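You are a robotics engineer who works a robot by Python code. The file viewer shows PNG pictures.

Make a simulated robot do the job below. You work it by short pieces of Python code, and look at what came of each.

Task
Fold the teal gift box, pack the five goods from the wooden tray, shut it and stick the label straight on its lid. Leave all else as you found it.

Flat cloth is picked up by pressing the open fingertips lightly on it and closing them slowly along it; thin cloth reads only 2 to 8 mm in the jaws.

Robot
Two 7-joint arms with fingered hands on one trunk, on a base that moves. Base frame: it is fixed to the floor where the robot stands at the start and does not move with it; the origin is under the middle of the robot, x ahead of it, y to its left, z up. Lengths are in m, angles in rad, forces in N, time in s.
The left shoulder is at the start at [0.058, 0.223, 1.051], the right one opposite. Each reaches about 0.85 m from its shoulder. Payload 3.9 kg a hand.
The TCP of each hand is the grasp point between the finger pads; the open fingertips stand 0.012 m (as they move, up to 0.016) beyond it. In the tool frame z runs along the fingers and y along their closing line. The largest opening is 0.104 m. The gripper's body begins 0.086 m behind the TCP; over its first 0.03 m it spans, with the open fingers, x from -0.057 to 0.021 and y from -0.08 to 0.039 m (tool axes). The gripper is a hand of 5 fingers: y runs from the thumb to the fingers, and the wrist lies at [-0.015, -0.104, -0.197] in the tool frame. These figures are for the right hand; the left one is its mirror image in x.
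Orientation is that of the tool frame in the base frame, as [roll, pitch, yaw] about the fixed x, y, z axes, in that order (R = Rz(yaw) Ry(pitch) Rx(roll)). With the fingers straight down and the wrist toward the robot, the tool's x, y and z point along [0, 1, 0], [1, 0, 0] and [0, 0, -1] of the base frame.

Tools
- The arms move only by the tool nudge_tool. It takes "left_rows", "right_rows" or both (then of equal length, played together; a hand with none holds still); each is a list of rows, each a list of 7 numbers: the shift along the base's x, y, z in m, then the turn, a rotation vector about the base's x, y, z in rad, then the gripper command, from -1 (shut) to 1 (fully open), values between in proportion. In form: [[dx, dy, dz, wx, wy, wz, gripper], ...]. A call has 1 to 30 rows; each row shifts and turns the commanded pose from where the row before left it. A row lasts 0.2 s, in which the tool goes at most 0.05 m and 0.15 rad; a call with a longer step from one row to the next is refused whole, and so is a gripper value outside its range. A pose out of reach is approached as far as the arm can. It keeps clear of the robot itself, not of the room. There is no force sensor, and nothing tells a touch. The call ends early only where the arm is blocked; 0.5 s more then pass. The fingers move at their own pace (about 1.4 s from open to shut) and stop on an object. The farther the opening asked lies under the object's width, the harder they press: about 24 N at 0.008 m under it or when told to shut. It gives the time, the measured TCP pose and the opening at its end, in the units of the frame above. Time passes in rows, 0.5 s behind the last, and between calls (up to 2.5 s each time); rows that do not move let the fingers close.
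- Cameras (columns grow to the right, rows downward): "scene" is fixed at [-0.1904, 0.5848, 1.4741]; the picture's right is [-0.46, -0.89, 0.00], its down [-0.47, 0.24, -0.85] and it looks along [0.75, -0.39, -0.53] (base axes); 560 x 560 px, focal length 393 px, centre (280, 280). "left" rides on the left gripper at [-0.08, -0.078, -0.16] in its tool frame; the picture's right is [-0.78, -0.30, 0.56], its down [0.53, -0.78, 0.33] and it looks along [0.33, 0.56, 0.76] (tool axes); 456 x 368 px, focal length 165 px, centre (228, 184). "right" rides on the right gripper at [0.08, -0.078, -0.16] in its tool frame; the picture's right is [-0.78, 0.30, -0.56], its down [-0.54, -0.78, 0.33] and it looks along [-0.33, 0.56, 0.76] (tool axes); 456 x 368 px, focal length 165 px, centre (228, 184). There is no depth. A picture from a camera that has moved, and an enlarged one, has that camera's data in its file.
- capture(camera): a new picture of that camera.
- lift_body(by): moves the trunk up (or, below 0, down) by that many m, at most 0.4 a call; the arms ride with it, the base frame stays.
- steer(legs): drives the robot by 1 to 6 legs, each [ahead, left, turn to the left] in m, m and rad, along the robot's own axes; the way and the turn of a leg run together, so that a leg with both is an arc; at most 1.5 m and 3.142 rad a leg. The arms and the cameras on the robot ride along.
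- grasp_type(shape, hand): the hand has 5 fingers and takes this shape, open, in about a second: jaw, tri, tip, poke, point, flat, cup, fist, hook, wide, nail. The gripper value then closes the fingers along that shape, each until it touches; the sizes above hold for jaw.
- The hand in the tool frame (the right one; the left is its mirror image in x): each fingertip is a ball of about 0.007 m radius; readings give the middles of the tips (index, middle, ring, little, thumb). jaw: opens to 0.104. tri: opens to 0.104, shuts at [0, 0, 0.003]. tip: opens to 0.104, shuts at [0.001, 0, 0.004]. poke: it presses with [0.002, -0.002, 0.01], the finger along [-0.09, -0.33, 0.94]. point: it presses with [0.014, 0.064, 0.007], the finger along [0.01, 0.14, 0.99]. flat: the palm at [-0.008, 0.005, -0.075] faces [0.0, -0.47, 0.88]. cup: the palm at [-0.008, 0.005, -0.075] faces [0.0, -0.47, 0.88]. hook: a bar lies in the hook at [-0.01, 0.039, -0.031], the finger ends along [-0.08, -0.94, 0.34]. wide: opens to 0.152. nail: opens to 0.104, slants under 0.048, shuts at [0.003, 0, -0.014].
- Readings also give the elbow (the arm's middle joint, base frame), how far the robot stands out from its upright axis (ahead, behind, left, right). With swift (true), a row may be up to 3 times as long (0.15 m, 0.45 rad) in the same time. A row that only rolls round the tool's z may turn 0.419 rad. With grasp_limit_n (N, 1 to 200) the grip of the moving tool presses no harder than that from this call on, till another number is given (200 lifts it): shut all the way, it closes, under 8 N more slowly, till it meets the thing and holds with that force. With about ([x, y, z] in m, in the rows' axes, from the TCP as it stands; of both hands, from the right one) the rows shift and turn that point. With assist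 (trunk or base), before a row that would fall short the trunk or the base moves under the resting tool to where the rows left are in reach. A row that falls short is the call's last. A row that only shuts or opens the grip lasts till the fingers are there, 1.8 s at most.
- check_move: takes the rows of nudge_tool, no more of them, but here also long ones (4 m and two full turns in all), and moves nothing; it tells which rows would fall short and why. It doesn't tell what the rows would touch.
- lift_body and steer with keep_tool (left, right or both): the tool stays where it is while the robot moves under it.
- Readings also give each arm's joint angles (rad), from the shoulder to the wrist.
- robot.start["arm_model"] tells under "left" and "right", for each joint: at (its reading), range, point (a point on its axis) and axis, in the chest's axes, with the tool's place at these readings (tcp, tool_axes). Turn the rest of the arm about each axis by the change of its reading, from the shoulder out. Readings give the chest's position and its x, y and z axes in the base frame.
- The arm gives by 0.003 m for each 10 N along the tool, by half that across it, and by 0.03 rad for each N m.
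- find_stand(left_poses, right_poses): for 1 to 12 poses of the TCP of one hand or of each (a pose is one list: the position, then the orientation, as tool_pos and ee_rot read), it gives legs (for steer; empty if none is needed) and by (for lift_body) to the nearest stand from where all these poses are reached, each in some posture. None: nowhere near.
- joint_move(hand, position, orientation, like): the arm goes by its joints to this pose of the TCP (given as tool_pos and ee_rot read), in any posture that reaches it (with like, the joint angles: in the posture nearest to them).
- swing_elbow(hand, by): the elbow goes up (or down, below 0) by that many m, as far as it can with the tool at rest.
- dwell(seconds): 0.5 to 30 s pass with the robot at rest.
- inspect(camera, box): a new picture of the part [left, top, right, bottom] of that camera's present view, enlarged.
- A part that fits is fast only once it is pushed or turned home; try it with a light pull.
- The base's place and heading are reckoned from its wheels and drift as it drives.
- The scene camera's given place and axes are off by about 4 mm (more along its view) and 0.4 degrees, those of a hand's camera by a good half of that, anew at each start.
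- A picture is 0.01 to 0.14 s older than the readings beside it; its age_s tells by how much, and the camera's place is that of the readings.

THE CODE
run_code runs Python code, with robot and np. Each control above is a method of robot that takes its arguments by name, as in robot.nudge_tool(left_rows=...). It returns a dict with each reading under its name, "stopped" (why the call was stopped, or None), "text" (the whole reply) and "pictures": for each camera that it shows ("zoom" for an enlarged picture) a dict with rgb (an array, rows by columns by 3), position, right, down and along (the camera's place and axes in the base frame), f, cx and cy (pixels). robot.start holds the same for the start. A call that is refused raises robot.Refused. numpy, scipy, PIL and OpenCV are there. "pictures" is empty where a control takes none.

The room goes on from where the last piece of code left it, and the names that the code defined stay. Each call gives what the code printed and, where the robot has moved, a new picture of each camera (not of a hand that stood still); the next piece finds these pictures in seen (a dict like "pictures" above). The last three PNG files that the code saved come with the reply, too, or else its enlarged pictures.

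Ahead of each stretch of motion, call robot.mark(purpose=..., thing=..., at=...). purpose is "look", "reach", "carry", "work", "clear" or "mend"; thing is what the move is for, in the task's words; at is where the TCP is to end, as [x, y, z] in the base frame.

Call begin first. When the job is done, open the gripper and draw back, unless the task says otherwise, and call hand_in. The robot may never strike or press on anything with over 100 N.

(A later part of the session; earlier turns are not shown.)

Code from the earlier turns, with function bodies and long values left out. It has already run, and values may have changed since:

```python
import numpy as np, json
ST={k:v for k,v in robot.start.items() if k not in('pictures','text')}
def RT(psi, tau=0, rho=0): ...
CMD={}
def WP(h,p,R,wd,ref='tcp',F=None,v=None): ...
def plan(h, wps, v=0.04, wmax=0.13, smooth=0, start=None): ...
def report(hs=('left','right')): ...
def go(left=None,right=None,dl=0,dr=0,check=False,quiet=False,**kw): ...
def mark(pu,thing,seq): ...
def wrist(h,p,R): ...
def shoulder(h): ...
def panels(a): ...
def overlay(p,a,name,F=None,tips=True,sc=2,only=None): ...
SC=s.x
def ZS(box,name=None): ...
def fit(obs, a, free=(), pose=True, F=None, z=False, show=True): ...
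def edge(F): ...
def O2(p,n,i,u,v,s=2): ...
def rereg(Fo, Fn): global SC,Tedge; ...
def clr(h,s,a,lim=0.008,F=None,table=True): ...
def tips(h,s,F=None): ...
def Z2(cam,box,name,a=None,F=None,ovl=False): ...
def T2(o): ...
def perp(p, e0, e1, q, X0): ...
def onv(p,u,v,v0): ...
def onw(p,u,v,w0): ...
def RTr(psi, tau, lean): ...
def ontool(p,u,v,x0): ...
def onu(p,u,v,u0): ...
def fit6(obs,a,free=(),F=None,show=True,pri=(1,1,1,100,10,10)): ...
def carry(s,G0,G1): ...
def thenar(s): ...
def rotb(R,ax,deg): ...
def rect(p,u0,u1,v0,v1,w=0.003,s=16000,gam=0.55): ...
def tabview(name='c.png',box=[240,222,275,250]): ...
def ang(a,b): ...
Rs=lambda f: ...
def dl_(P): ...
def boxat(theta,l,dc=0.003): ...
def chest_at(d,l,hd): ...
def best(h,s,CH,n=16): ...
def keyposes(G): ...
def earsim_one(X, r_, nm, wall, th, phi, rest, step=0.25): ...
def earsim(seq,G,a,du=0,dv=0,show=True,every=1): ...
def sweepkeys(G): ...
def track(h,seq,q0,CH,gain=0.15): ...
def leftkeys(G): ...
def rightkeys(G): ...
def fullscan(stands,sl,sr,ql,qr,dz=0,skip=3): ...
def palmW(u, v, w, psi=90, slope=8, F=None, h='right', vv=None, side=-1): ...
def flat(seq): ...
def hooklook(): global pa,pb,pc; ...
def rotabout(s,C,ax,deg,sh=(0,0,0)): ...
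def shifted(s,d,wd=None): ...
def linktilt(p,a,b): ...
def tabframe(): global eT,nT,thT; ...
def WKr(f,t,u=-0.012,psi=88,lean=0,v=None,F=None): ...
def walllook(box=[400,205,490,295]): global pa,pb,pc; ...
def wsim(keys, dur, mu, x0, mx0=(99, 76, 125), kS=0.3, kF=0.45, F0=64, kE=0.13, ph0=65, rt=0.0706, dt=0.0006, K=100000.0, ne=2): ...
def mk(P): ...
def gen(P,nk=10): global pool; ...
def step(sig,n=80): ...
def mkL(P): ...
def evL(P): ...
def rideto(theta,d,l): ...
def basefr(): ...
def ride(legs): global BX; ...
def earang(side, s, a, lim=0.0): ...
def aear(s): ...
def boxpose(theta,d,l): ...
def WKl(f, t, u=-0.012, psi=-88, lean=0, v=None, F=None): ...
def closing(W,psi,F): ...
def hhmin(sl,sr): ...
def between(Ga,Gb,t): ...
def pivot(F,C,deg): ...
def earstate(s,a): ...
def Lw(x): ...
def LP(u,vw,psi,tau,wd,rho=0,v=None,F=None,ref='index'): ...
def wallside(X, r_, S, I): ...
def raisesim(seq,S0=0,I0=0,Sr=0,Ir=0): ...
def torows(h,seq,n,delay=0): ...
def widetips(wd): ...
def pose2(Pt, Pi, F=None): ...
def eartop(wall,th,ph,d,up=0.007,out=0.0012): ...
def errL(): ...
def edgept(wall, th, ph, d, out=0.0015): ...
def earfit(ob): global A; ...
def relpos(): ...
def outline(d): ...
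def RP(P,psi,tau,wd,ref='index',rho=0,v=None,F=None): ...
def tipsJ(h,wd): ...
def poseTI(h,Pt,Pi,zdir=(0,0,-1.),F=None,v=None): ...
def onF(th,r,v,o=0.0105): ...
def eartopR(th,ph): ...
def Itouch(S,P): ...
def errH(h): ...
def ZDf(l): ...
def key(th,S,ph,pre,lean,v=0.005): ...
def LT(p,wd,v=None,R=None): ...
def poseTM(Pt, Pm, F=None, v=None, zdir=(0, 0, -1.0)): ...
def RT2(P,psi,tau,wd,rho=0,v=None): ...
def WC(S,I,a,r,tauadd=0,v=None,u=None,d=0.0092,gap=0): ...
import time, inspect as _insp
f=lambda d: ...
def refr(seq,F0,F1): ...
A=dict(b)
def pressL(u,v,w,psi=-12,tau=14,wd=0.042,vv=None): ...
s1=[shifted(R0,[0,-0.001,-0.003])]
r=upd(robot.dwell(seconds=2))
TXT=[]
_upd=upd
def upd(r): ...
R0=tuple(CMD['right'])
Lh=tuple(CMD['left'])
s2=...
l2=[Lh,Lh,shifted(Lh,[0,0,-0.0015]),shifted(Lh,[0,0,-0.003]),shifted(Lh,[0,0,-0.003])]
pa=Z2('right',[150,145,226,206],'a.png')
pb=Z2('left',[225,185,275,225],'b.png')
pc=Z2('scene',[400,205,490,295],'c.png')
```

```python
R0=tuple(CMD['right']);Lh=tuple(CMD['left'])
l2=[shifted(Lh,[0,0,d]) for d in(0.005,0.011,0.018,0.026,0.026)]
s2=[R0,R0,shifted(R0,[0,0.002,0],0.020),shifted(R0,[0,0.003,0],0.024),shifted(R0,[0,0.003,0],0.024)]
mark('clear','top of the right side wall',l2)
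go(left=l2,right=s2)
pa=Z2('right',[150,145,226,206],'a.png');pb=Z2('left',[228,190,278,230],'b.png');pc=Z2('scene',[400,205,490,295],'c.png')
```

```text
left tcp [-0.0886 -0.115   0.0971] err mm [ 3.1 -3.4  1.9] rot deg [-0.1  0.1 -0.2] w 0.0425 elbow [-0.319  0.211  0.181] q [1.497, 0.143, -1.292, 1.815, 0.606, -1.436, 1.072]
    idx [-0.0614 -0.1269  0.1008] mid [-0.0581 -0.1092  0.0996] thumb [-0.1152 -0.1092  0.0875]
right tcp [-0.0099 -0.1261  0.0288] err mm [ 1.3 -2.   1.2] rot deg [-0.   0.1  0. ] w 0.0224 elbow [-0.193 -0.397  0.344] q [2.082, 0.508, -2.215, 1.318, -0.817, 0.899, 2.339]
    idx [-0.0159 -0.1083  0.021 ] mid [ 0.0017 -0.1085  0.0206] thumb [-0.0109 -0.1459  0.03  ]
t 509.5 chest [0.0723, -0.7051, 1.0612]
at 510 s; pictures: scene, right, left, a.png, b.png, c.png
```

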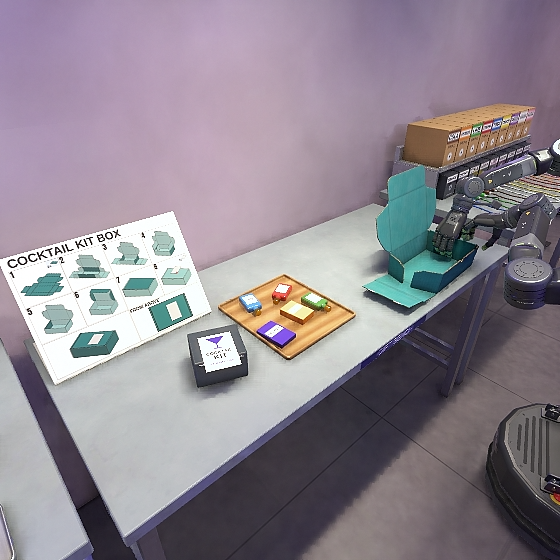

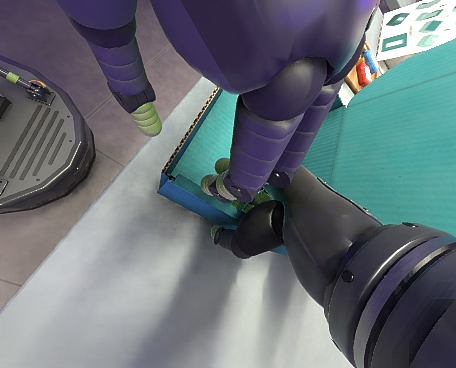

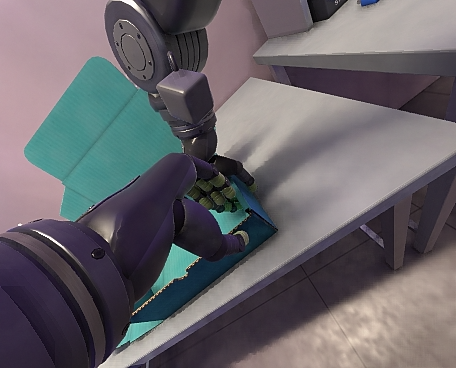

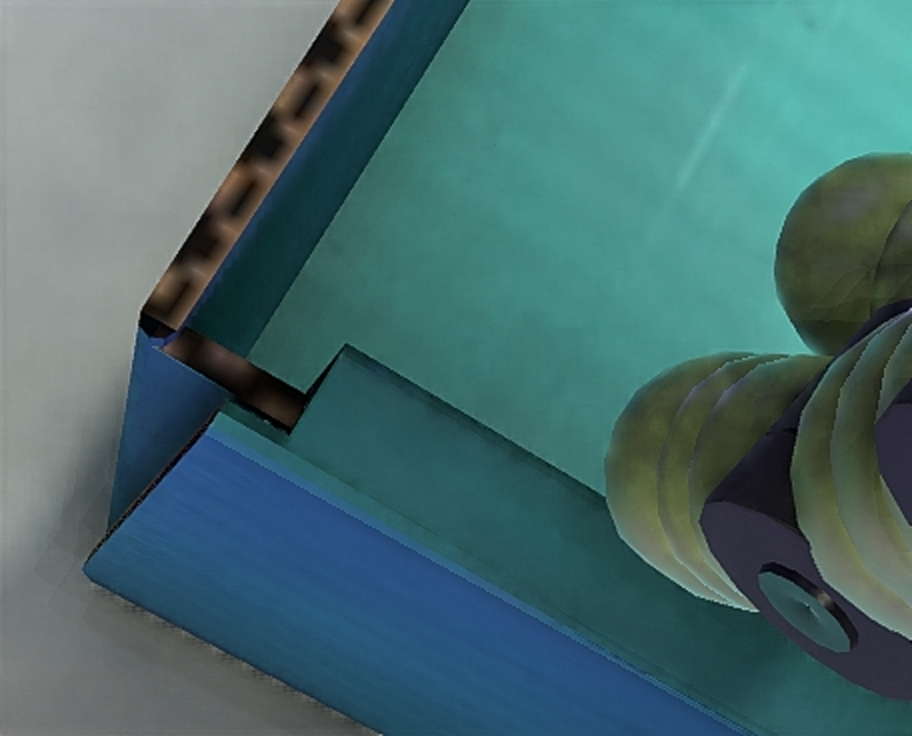

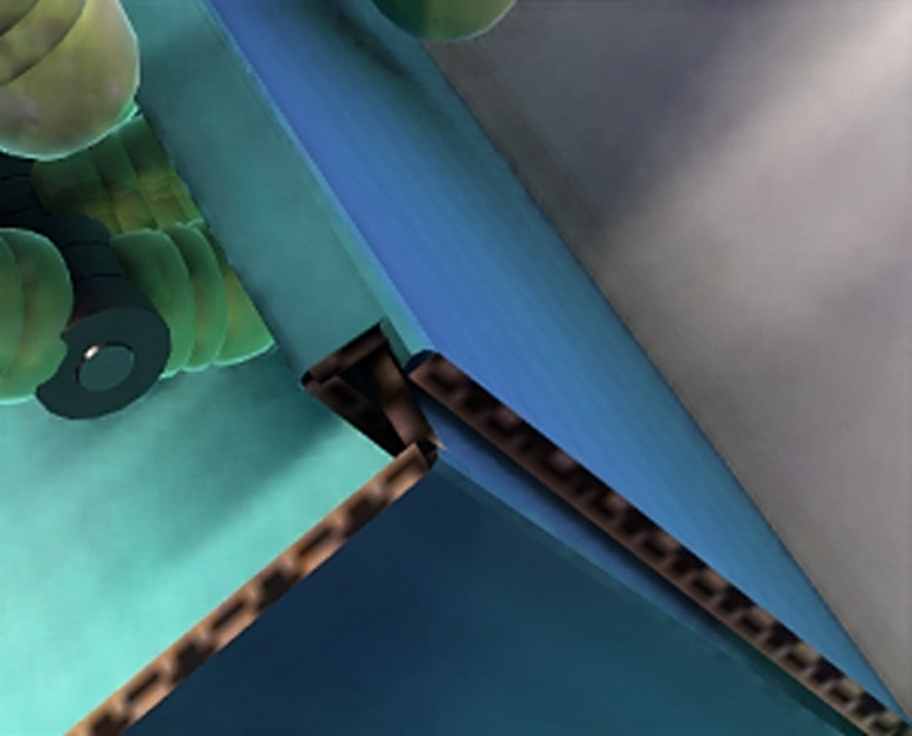

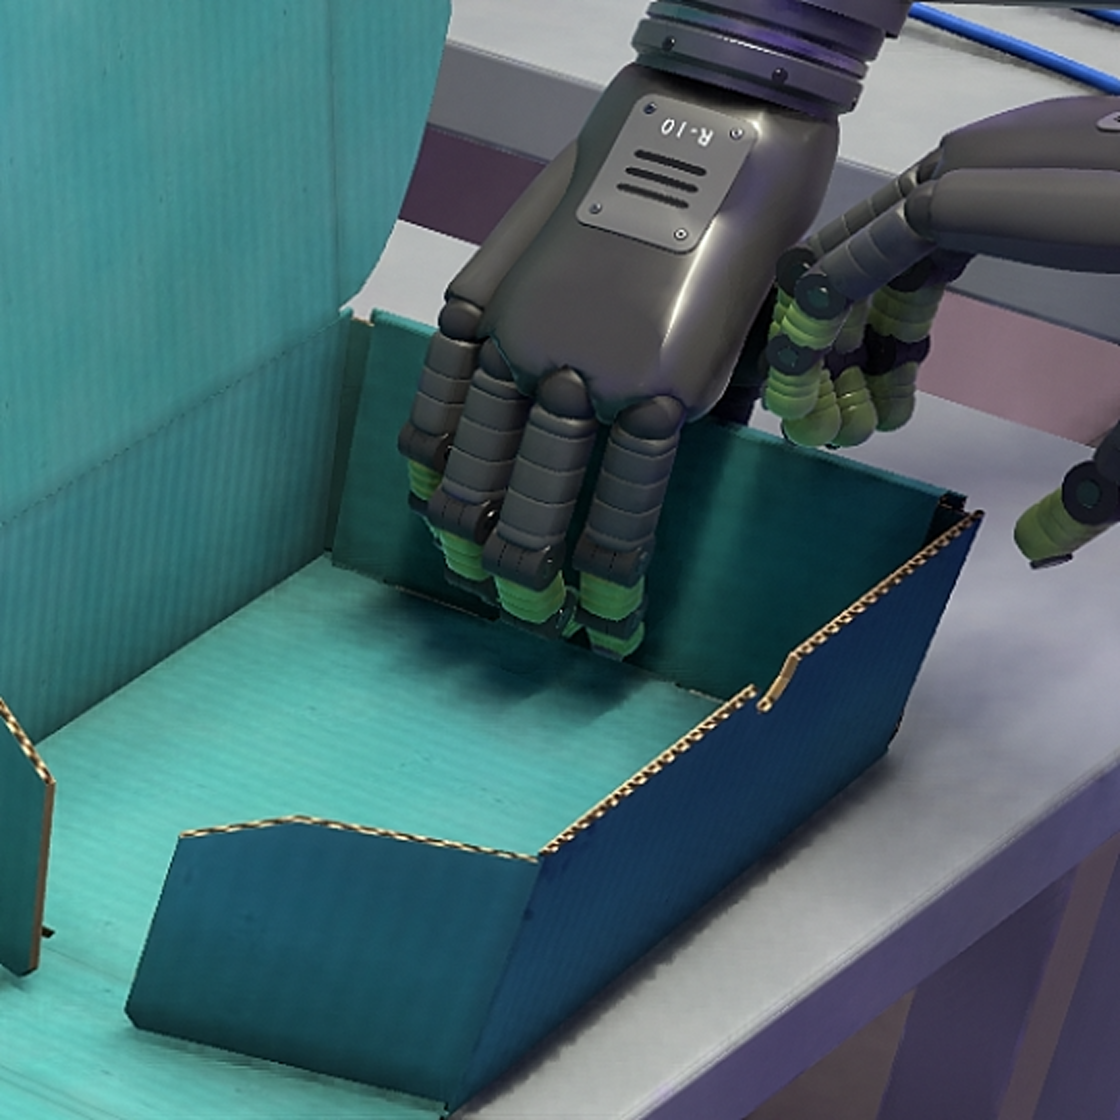

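```python
pc=Z2('scene',[355,225,450,320],'c.png')
pw=Z2('right',[120,60,330,230],'a.png')
A2=dict(A);A2.update(F=83,B=83,SR=90,IR=180,SL=5,IL=0,eFL=63,eBL=63,eFR=89,eBR=89)
overlay(pc,A2,'b.png')
```

```text
at 510 s; pictures: c.png, a.png, b.png
```

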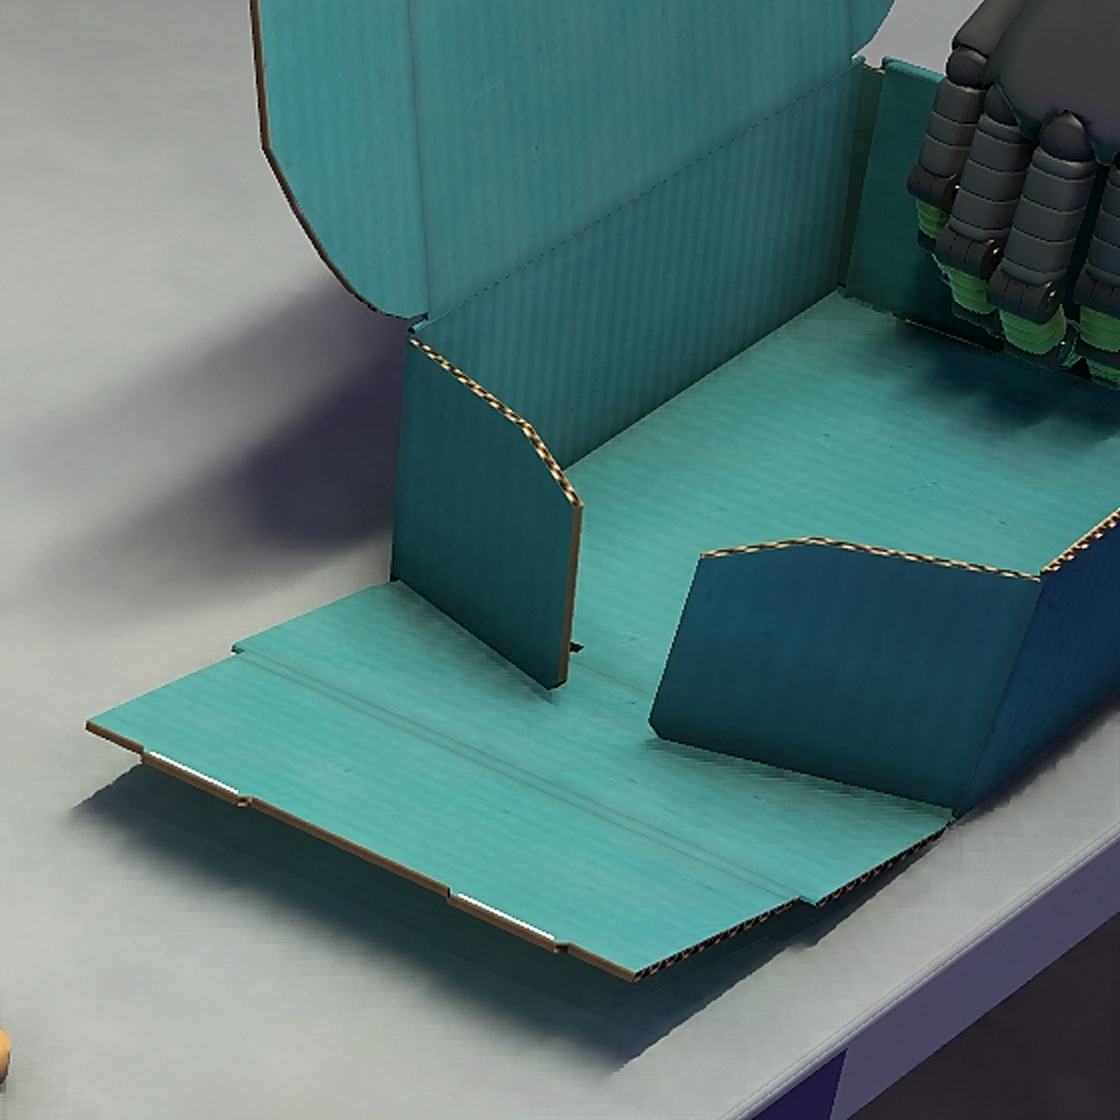

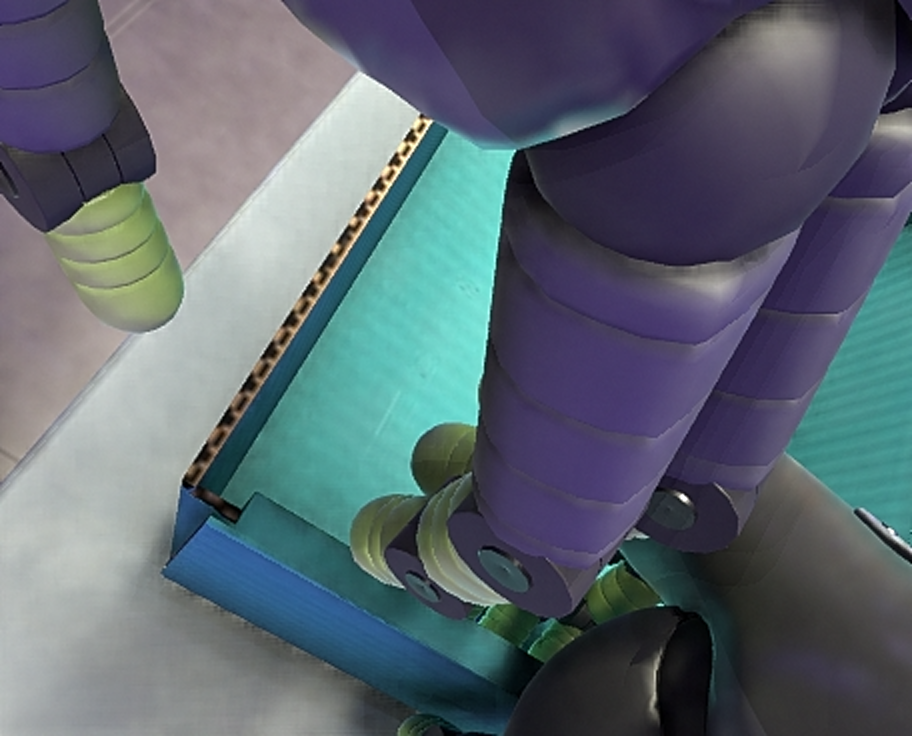

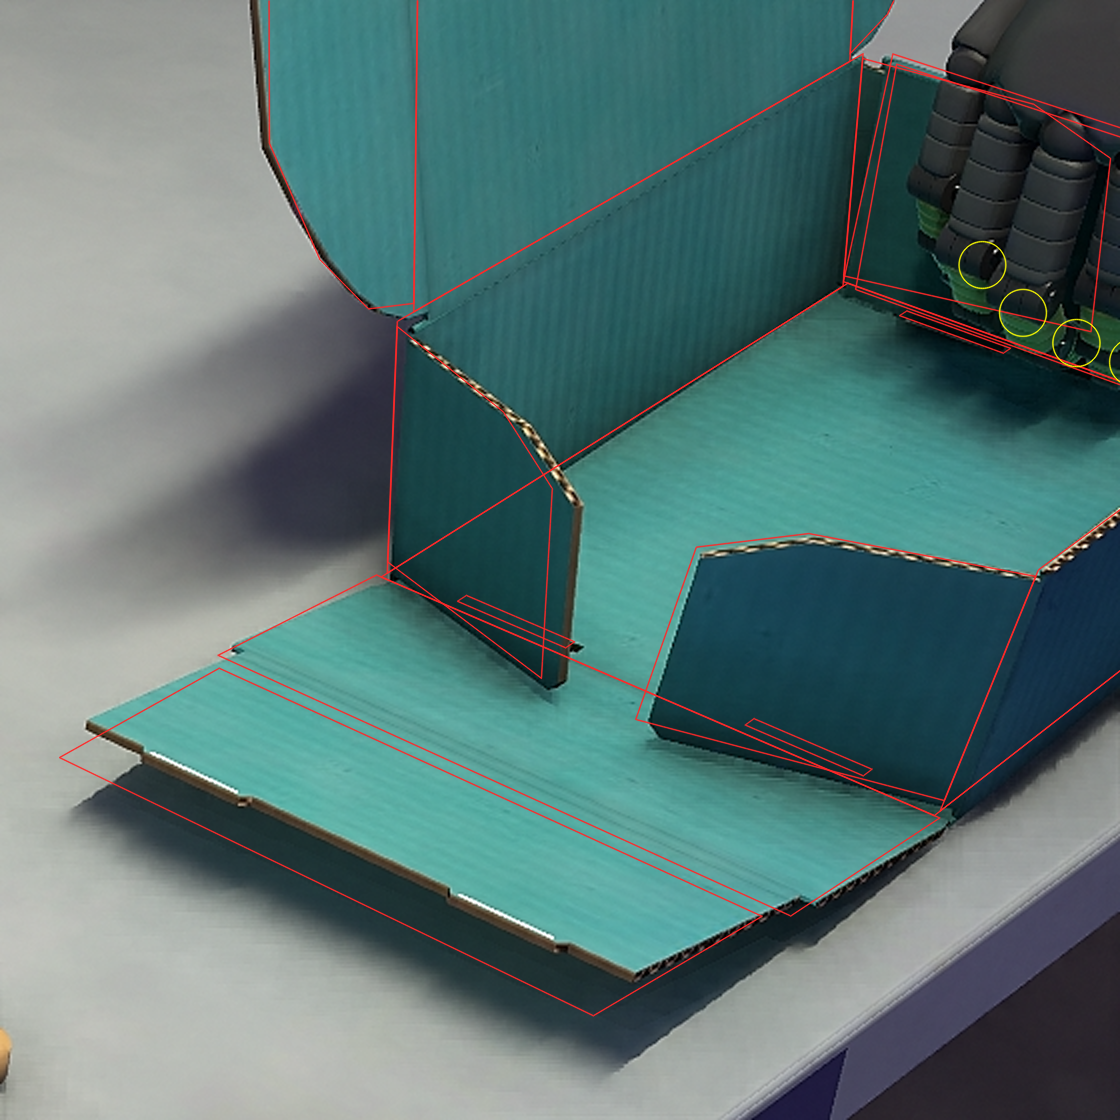

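```python
obs=[O2(pc,'IL',1,636,974),O2(pc,'IL',2,87,722),O2(pc,'SL',1,815,903),O2(pc,'SL',2,233,646),O2(pc,'SL',0,953,815),O2(pc,'SL',3,388,581),O2(pc,'base',3,845,288),O2(pc,'F',2,1044,572),O2(pc,'B',2,412,328),O2(pc,'B',3,864,57),
O2(pc,'eFL',2,703,553),O2(pc,'eFL',1,648,733),O2(pc,'eBL',2,582,503),O2(pc,'eBL',1,567,690),O2(pc,'fL',3,268,147),
O2(pw,'SR',0,172,565),O2(pw,'SR',1,215,518),O2(pw,'F',3,195,487)]
G,b=fit(obs,A2,['F','B','SL','IL','eFL','eBL','SR','lid'])
BX=G;A=dict(b)
P_=panels(A)
for n in ['SL','IL','eFL','eBL','fL']: print(n,np.round(P_[n],3).tolist())
print('box d,l',dl_(BX.O),'base',dl_(np.r_[ST['robot x, y, heading'][:2],0]),np.round(BX.b(np.r_[ST['robot x, y, heading'][:2],0.8]),3),edge(BX))
for P in[(0.50,-0.03),(0.786,0.041),(0.718,0.298),(0.434,0.22)]: print(np.round(BX.b(np.r_[P,0.8]),3))
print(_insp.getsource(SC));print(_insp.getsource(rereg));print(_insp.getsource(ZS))
```

```text
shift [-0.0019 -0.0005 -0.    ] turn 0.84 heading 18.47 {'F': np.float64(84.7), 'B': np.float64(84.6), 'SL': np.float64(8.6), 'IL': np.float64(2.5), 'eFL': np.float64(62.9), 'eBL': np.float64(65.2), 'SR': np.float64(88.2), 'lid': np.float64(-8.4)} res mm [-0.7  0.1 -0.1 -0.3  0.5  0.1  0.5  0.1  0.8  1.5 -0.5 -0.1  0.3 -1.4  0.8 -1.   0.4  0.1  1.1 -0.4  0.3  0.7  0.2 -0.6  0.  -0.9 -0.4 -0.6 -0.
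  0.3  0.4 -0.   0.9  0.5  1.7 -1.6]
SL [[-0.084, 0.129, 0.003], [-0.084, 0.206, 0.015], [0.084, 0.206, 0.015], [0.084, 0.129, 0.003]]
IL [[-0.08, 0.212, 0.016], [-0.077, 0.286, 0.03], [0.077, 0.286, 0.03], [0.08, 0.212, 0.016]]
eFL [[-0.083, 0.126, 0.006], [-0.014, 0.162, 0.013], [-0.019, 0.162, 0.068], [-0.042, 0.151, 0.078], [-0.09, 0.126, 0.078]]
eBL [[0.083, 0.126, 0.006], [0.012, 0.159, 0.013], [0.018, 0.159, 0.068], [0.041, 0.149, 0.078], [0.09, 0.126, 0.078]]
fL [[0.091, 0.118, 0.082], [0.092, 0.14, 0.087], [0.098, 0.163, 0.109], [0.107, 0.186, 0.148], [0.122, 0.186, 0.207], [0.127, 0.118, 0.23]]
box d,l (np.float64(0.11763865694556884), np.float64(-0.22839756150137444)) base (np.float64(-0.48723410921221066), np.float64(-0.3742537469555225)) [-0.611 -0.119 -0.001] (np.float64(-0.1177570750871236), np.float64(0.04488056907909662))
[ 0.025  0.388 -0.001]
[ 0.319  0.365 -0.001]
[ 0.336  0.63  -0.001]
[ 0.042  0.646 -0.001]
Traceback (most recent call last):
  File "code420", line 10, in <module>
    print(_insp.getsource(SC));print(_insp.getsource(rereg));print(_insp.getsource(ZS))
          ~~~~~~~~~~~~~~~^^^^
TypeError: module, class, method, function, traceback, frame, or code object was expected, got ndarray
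at 510 s; pictures: none, as the robot has not moved
```

```python
def RG(u,v,w,psi=78,tau=20,wd=0.03,vv=None,ref='middle'): return WP('right',[u,v,w],RT(psi,tau),wd,ref,v=vv)
def LTh(u,v,w,psi=-20,tau=50,wd=0.104,vv=None): return WP('left',[u,v,w],RT(psi,tau),wd,'thumb',v=vv)
R0=tuple(CMD['right']);L0=tuple(CMD['left'])
gr=plan('right',[shifted(R0,[0,0,0.045],0.028)+(0.03,),shifted(R0,[0,0.01,0.08],0.03)+(None,),RG(0,0.05,0.112),RG(0,0.172,0.098),RG(0,0.187,0.08,vv=0.03)],v=0.045,smooth=1)
gr.append(gr[-1])
lr=plan('left',[shifted(L0,[-0.04,0.03,0.012],0.06)+(None,),LTh(-0.15,0.10,0.07,-16,35,0.1),LTh(-0.135,0.25,0.03),LTh(-0.105,0.272,0.014,vv=0.03)],v=0.048,smooth=1)
lr.append(lr[-1])
print(len(gr),len(lr))
n=max(len(gr),len(lr))
for i in range(n):
    a=lr[min(i,len(lr)-1)];b_=gr[min(i,len(gr)-1)]
    print(i,np.round(BX.b(a[0]),3),np.round(BX.b(b_[0]),3),float(hhmin(a,b_)[0]),clr('left',a,A,0.008),clr('right',b_,A,0.008),round(np.linalg.norm(wrist('right',*b_[:2])-shoulder('right')),3))
g2=plan('right',[RG(0,0.186,0.05),RG(0,0.16,0.04),RG(0,0.112,0.028),RG(0,0.110,0.021)],v=0.025,smooth=1,start=gr[-1])
r=go(left=lr,right=gr+g2,check=True)
```

```text
12 11
0 [-0.115 -0.084  0.103] [-0.011 -0.122  0.057] 0.036 {} {'thumb-eFR': 6, 'thumb-SR': 2} 0.523
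1 [-0.124 -0.05   0.106] [-0.011 -0.115  0.086] 0.051 {} {'thumb-SR': 0, 'thumb-IR': 6} 0.527
2 [-0.121 -0.008  0.106] [-0.012 -0.095  0.103] 0.058 {} {} 0.527
3 [-0.114  0.037  0.106] [-0.012 -0.067  0.108] 0.062 {} {} 0.521
4 [-0.108  0.081  0.103] [-0.013 -0.037  0.108] 0.071 {} {} 0.515
5 [-0.105  0.125  0.098] [-0.014 -0.007  0.108] 0.085 {} {} 0.509
6 [-0.103  0.169  0.09 ] [-0.015  0.025  0.107] 0.098 {} {} 0.506
7 [-0.1    0.21   0.081] [-0.015  0.062  0.104] 0.102 {} {} 0.516
8 [-0.089  0.24   0.072] [-0.015  0.103  0.1  ] 0.088 {} {} 0.535
9 [-0.071  0.26   0.061] [-0.015  0.14   0.092] 0.066 {'thumb-table': 7} {} 0.554
10 [-0.071  0.26   0.061] [-0.015  0.168  0.076] 0.04 {'thumb-table': 7} {'thumb-eFL': 5} 0.57
11 [-0.071  0.26   0.061] [-0.015  0.168  0.076] 0.04 {'thumb-table': 7} {'thumb-eFL': 5} 0.57
17 rows: every row is in reach
left fingertips at the last pose, as now bent (base frame): [[0.473, -0.192, 0.883], [0.474, -0.175, 0.883], [0.472, -0.158, 0.886], [0.464, -0.143, 0.895], [0.436, -0.185, 0.84]]
right fingertips at the last pose, as now bent (base frame): [[0.549, -0.308, 0.823], [0.566, -0.307, 0.823], [0.583, -0.305, 0.827], [0.597, -0.307, 0.839], [0.559, -0.344, 0.81]]
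at 510 s; pictures: scene
```

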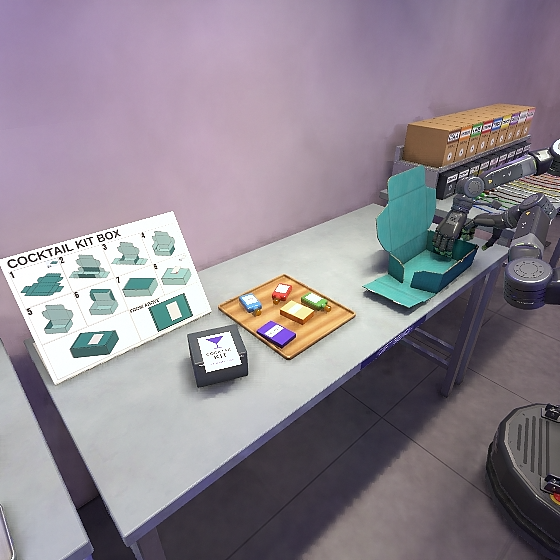

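```python
gr=plan('right',[shifted(R0,[0,-0.003,0.04],0.034)+(0.03,),shifted(R0,[0,-0.002,0.082],0.034)+(0.035,),RG(0,0.0,0.122,83,16),RG(0,0.172,0.102),RG(0,0.187,0.085,vv=0.03)],v=0.047,smooth=1)
gr.append(gr[-1])
lr=plan('left',[shifted(L0,[-0.04,0.03,0.012],0.06)+(None,),LTh(-0.15,0.10,0.07,-16,35,0.1),LTh(-0.135,0.25,0.032),LTh(-0.108,0.272,0.017,vv=0.03)],v=0.046,smooth=1)
lr.append(lr[-1])
n=max(len(gr),len(lr))
for i in range(n):
    a=lr[min(i,len(lr)-1)];b_=gr[min(i,len(gr)-1)]
    print(i,float(hhmin(a,b_)[0]),clr('left',a,A,0.008),clr('right',b_,A,0.008))
r=go(left=lr,right=gr,check=True)
if 'every row' in r['text']:
    mark('reach','left ears and left side wall of the gift box',gr)
    go(left=lr,right=gr,grasp_limit_n=200)
    pa=Z2('right',[140,120,320,265],'a.png');pb=Z2('left',[150,130,330,275],'b.png');pc=Z2('scene',[355,225,450,320],'c.png')
    overlay(pa,A,'a.png');overlay(pb,A,'b.png')
```

```text
0 0.037 {} {'thumb-SR': 8}
1 0.055 {} {}
2 0.066 {} {}
3 0.077 {} {}
4 0.09 {} {}
5 0.105 {} {}
6 0.112 {} {}
7 0.11 {} {}
8 0.094 {} {}
9 0.07 {} {}
10 0.041 {} {'thumb-eFL': 5}
11 0.041 {} {'thumb-eFL': 5}
12 rows: every row is in reach
left fingertips at the last pose, as now bent (base frame): [[0.47, -0.192, 0.886], [0.471, -0.175, 0.886], [0.469, -0.159, 0.889], [0.461, -0.144, 0.898], [0.433, -0.186, 0.843]]
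right fingertips at the last pose, as now bent (base frame): [[0.525, -0.235, 0.887], [0.542, -0.233, 0.887], [0.559, -0.232, 0.891], [0.573, -0.233, 0.903], [0.535, -0.271, 0.875]]
left tcp [-0.0721  0.256   0.0647] err mm [ 1.8 -3.5  0.5] rot deg [-0.   0.3 -0. ] w 0.1039 elbow [-0.564  0.418  0.145] q [0.946, 1.105, -0.986, 1.754, 0.176, 0.044, 1.045]
    idx [-0.0368  0.2373  0.1067] mid [-0.0296  0.2529  0.1074] thumb [-0.1079  0.2686  0.018 ]
right tcp [-0.0158  0.1656  0.0824] err mm [-0.5 -2.2  1.2] rot deg [-0.2  0.2  0.2] w 0.0296 elbow [-0.186 -0.26   0.3  ] q [1.906, 0.101, -1.988, 1.038, -0.639, 0.405, 2.464]
    idx [-0.0178  0.1883  0.0861] mid [-0.001   0.1851  0.0855] thumb [-0.0196  0.1453  0.072 ]
t 513.2 chest [0.07, -0.7026, 1.06]
at 513 s; pictures: scene, right, left, c.png, a.png, b.png
```

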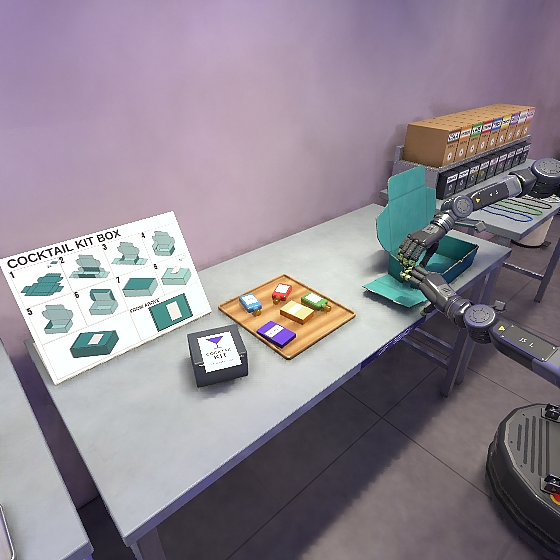

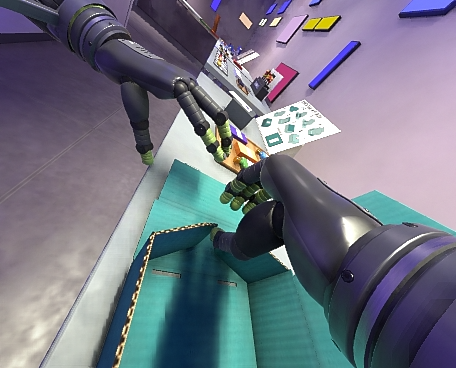

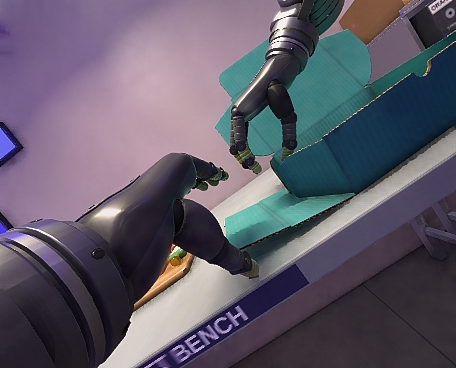

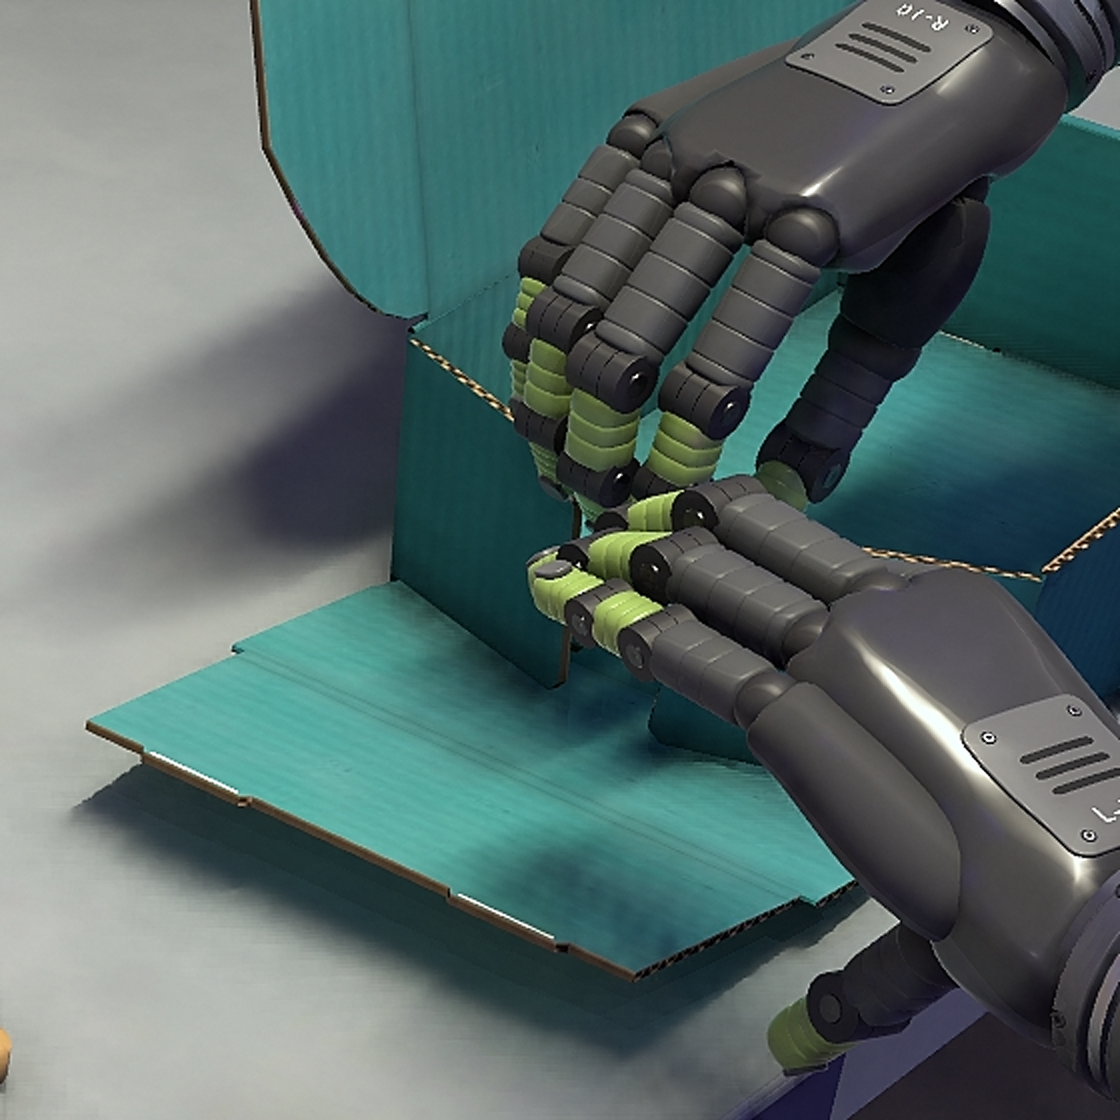

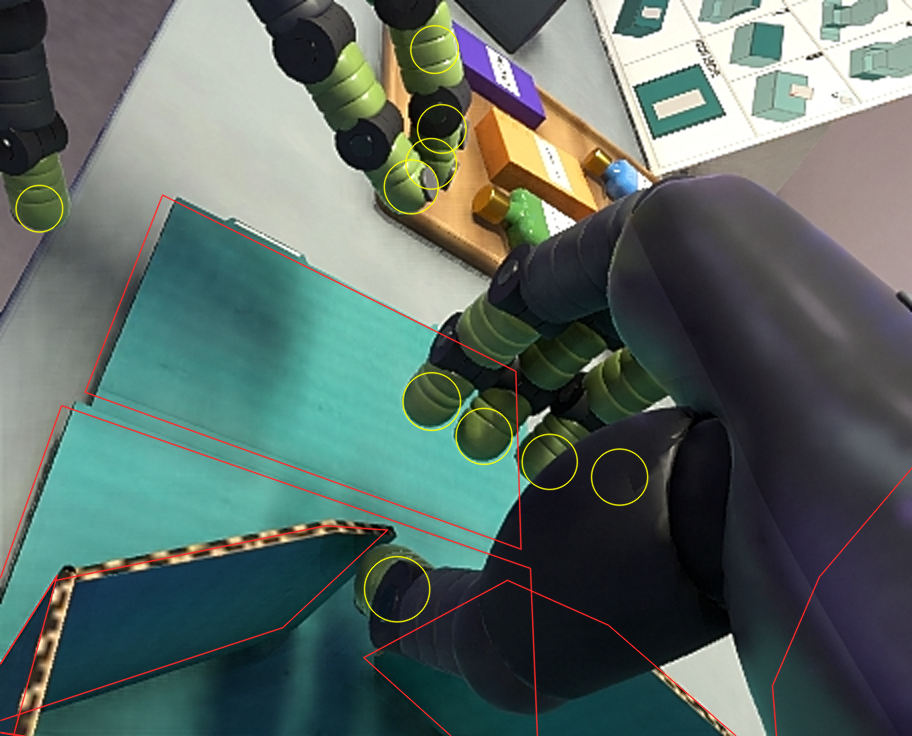

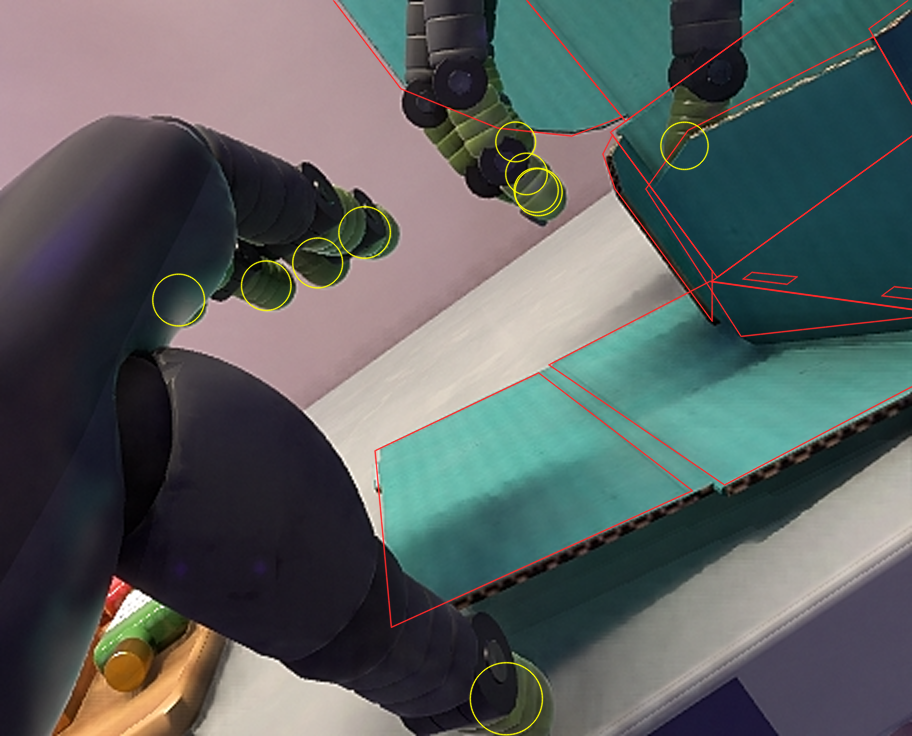

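```python
TU,TV=-0.0125,0.068
def RTh(w,wd,tau,psi=88,v=TV,vv=None): return RG(TU,v,w,psi,tau,wd,vv,'thumb')
ga=plan('right',[RTh(0.052,0.068,18,84,0.108),RTh(0.0135,0.104,13,vv=0.02),RTh(0.0055,0.104,13,vv=0.006)],v=0.03)
gb=plan('right',[RTh(0.0055,0.028,20)],start=ga[-1]);gb+=[gb[-1]]
for s in ga+gb: print(f(tips('right',s))['index'],f(tips('right',s))['ring'],f(tips('right',s))['thumb'],round(s[2],3),clr('right',s,A,0.004),round(np.linalg.norm(wrist('right',*s[:2])-shoulder('right')),3))
li=plan('left',[LTh(-0.092,0.274,0.0115),LTh(-0.071,0.274,0.0115,vv=0.009)],v=0.014)
print(len(ga),len(gb),len(li))
r=go(left=li,right=ga+gb,dl=len(ga+gb)-len(li)-1,check=True)
```

```text
[-0.014, 0.189, 0.082] [0.019, 0.183, 0.086] [-0.018, 0.134, 0.064] 0.043 {} 0.573
[-0.012, 0.187, 0.079] [0.022, 0.183, 0.083] [-0.015, 0.12, 0.058] 0.056 {} 0.577
[-0.01, 0.186, 0.075] [0.023, 0.183, 0.078] [-0.013, 0.106, 0.05] 0.07 {} 0.581
[-0.012, 0.185, 0.061] [0.022, 0.183, 0.065] [-0.013, 0.091, 0.036] 0.083 {} 0.583
[-0.013, 0.184, 0.047] [0.021, 0.183, 0.051] [-0.013, 0.077, 0.022] 0.096 {'index-eFL': 0} 0.586
[-0.014, 0.183, 0.037] [0.02, 0.183, 0.04] [-0.012, 0.068, 0.011] 0.104 {'thumb-base': 1, 'index-eFL': -6, 'little-eBL': 0} 0.588
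[-0.014, 0.183, 0.031] [0.02, 0.183, 0.035] [-0.012, 0.068, 0.005] 0.104 {'thumb-base': -5, 'index-eFL': -8, 'little-eBL': -3, 'thumb-table': -2} 0.588
[-0.015, 0.171, 0.03] [0.019, 0.17, 0.033] [-0.012, 0.068, 0.005] 0.091 {'thumb-base': -5, 'index-eFL': -8, 'ring-eBL': -6, 'little-eBL': -8, 'thumb-table': -2} 0.583
[-0.015, 0.158, 0.028] [0.019, 0.157, 0.032] [-0.012, 0.068, 0.004] 0.079 {'thumb-base': -6, 'index-eFL': -4, 'ring-eBL': -7, 'little-eBL': -8, 'thumb-table': -3} 0.579
[-0.016, 0.145, 0.026] [0.018, 0.145, 0.03] [-0.012, 0.068, 0.004] 0.066 {'thumb-base': -6, 'ring-eBL': 4, 'little-eBL': 3, 'thumb-table': -3} 0.575
[-0.016, 0.133, 0.024] [0.018, 0.132, 0.028] [-0.012, 0.068, 0.004] 0.053 {'thumb-base': -6, 'thumb-table': -3} 0.57
[-0.017, 0.12, 0.022] [0.017, 0.119, 0.025] [-0.012, 0.068, 0.005] 0.041 {'thumb-base': -5, 'thumb-table': -2} 0.567
[-0.017, 0.108, 0.019] [0.017, 0.107, 0.023] [-0.013, 0.068, 0.005] 0.028 {'thumb-base': -5, 'thumb-table': -2} 0.563
[-0.017, 0.108, 0.019] [0.017, 0.107, 0.023] [-0.013, 0.068, 0.005] 0.028 {'thumb-base': -5, 'thumb-table': -2} 0.563
7 7 4
14 rows: every row is in reach
left fingertips at the last pose, as now bent (base frame): [[0.523, -0.179, 0.902], [0.525, -0.162, 0.904], [0.523, -0.146, 0.907], [0.507, -0.13, 0.917], [0.446, -0.171, 0.815]]
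right fingertips at the last pose, as now bent (base frame): [[0.55, -0.309, 0.822], [0.566, -0.305, 0.822], [0.582, -0.3, 0.826], [0.597, -0.299, 0.838], [0.567, -0.349, 0.808]]
at 513 s; pictures: scene
```

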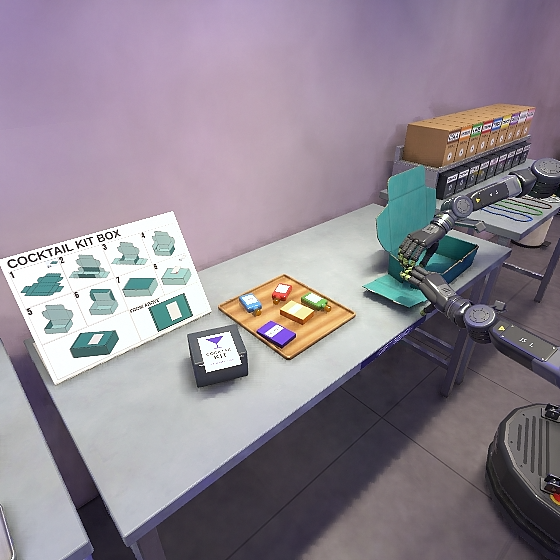

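```python
TV=0.081
def RTh(w,wd,tau,psi=88,v=TV,vv=None): return RG(TU,v,w,psi,tau,wd,vv,'thumb')
ga=plan('right',[RTh(0.05,0.068,22,84,0.114),RTh(0.0135,0.104,21,vv=0.02),RTh(0.006,0.104,21,vv=0.006)],v=0.03)
gb=plan('right',[RTh(0.0062,0.018,21)],start=ga[-1]);gb+=[gb[-1]]
for s in ga+gb: print(f(tips('right',s))['index'],round(s[2],3),clr('right',s,A,0.004))
r=go(left=li,right=ga+gb,dl=len(ga+gb)-len(li)-1,check=True)
if 'every row' in r['text']:
    mark('work','left ears of the gift box',gb)
    go(left=li,right=ga+gb,dl=len(ga+gb)-len(li)-1)
    pa=Z2('right',[140,120,320,265],'a.png');pb=Z2('left',[170,140,350,285],'b.png');pc=Z2('scene',[355,225,450,320],'c.png')
```

```text
[-0.014, 0.19, 0.083] 0.043 {}
[-0.012, 0.19, 0.081] 0.056 {}
[-0.011, 0.191, 0.079] 0.069 {}
[-0.012, 0.191, 0.07] 0.082 {}
[-0.013, 0.191, 0.061] 0.095 {}
[-0.015, 0.192, 0.053] 0.104 {'thumb-base': 2}
[-0.015, 0.192, 0.047] 0.104 {'thumb-base': -4, 'index-eFL': 1, 'thumb-table': -1}
[-0.015, 0.18, 0.043] 0.092 {'thumb-base': -4, 'index-eFL': -7, 'ring-eBL': 3, 'little-eBL': -2, 'thumb-table': -1}
[-0.015, 0.169, 0.039] 0.079 {'thumb-base': -4, 'index-eFL': -7, 'ring-eBL': -7, 'little-eBL': -9, 'thumb-table': -1}
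[-0.016, 0.157, 0.034] 0.067 {'thumb-base': -4, 'index-eFL': -3, 'ring-eBL': -6, 'little-eBL': -6, 'thumb-table': -1}
[-0.016, 0.146, 0.03] 0.055 {'thumb-base': -4, 'ring-eBL': 4, 'little-eBL': 4, 'thumb-table': -1}
[-0.017, 0.134, 0.025] 0.043 {'thumb-base': -4, 'thumb-table': -1}
[-0.017, 0.123, 0.021] 0.03 {'thumb-base': -4, 'thumb-table': -1}
[-0.017, 0.111, 0.017] 0.018 {'thumb-base': -4, 'thumb-table': -1}
[-0.017, 0.111, 0.017] 0.018 {'thumb-base': -4, 'thumb-table': -1}
15 rows: every row is in reach
left fingertips at the last pose, as now bent (base frame): [[0.523, -0.179, 0.902], [0.525, -0.162, 0.904], [0.523, -0.146, 0.907], [0.507, -0.13, 0.917], [0.446, -0.171, 0.815]]
right fingertips at the last pose, as now bent (base frame): [[0.547, -0.301, 0.821], [0.563, -0.297, 0.821], [0.579, -0.292, 0.826], [0.594, -0.292, 0.837], [0.564, -0.34, 0.806]]
left tcp [-0.0352  0.2572  0.0595] err mm [ 1.7 -4.3  0.8] rot deg [-0.   0.3 -0. ] w 0.1039 elbow [-0.531  0.409  0.143] q [1.08, 1.014, -1.108, 1.604, 0.171, 0.082, 1.063]
    idx [-0.0005  0.2387  0.1014] mid [0.0073 0.2541 0.1022] thumb [-0.0711  0.2697  0.0128]
right tcp [-0.0104  0.0942  0.02  ] err mm [ 1.6 -1.3  5.6] rot deg [ 0.  -0.6 -0.2] w 0.0373 elbow [-0.179 -0.318  0.233] q [1.691, 0.298, -1.794, 1.075, -0.628, 0.565, 2.065]
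    idx [-0.0142  0.1197  0.0256] mid [0.001  0.1184 0.0266] thumb [-0.0124  0.0766  0.0109]
t 516.6 chest [0.0693, -0.7026, 1.0601]
at 517 s; pictures: scene, right, left, a.png, b.png, c.png
```

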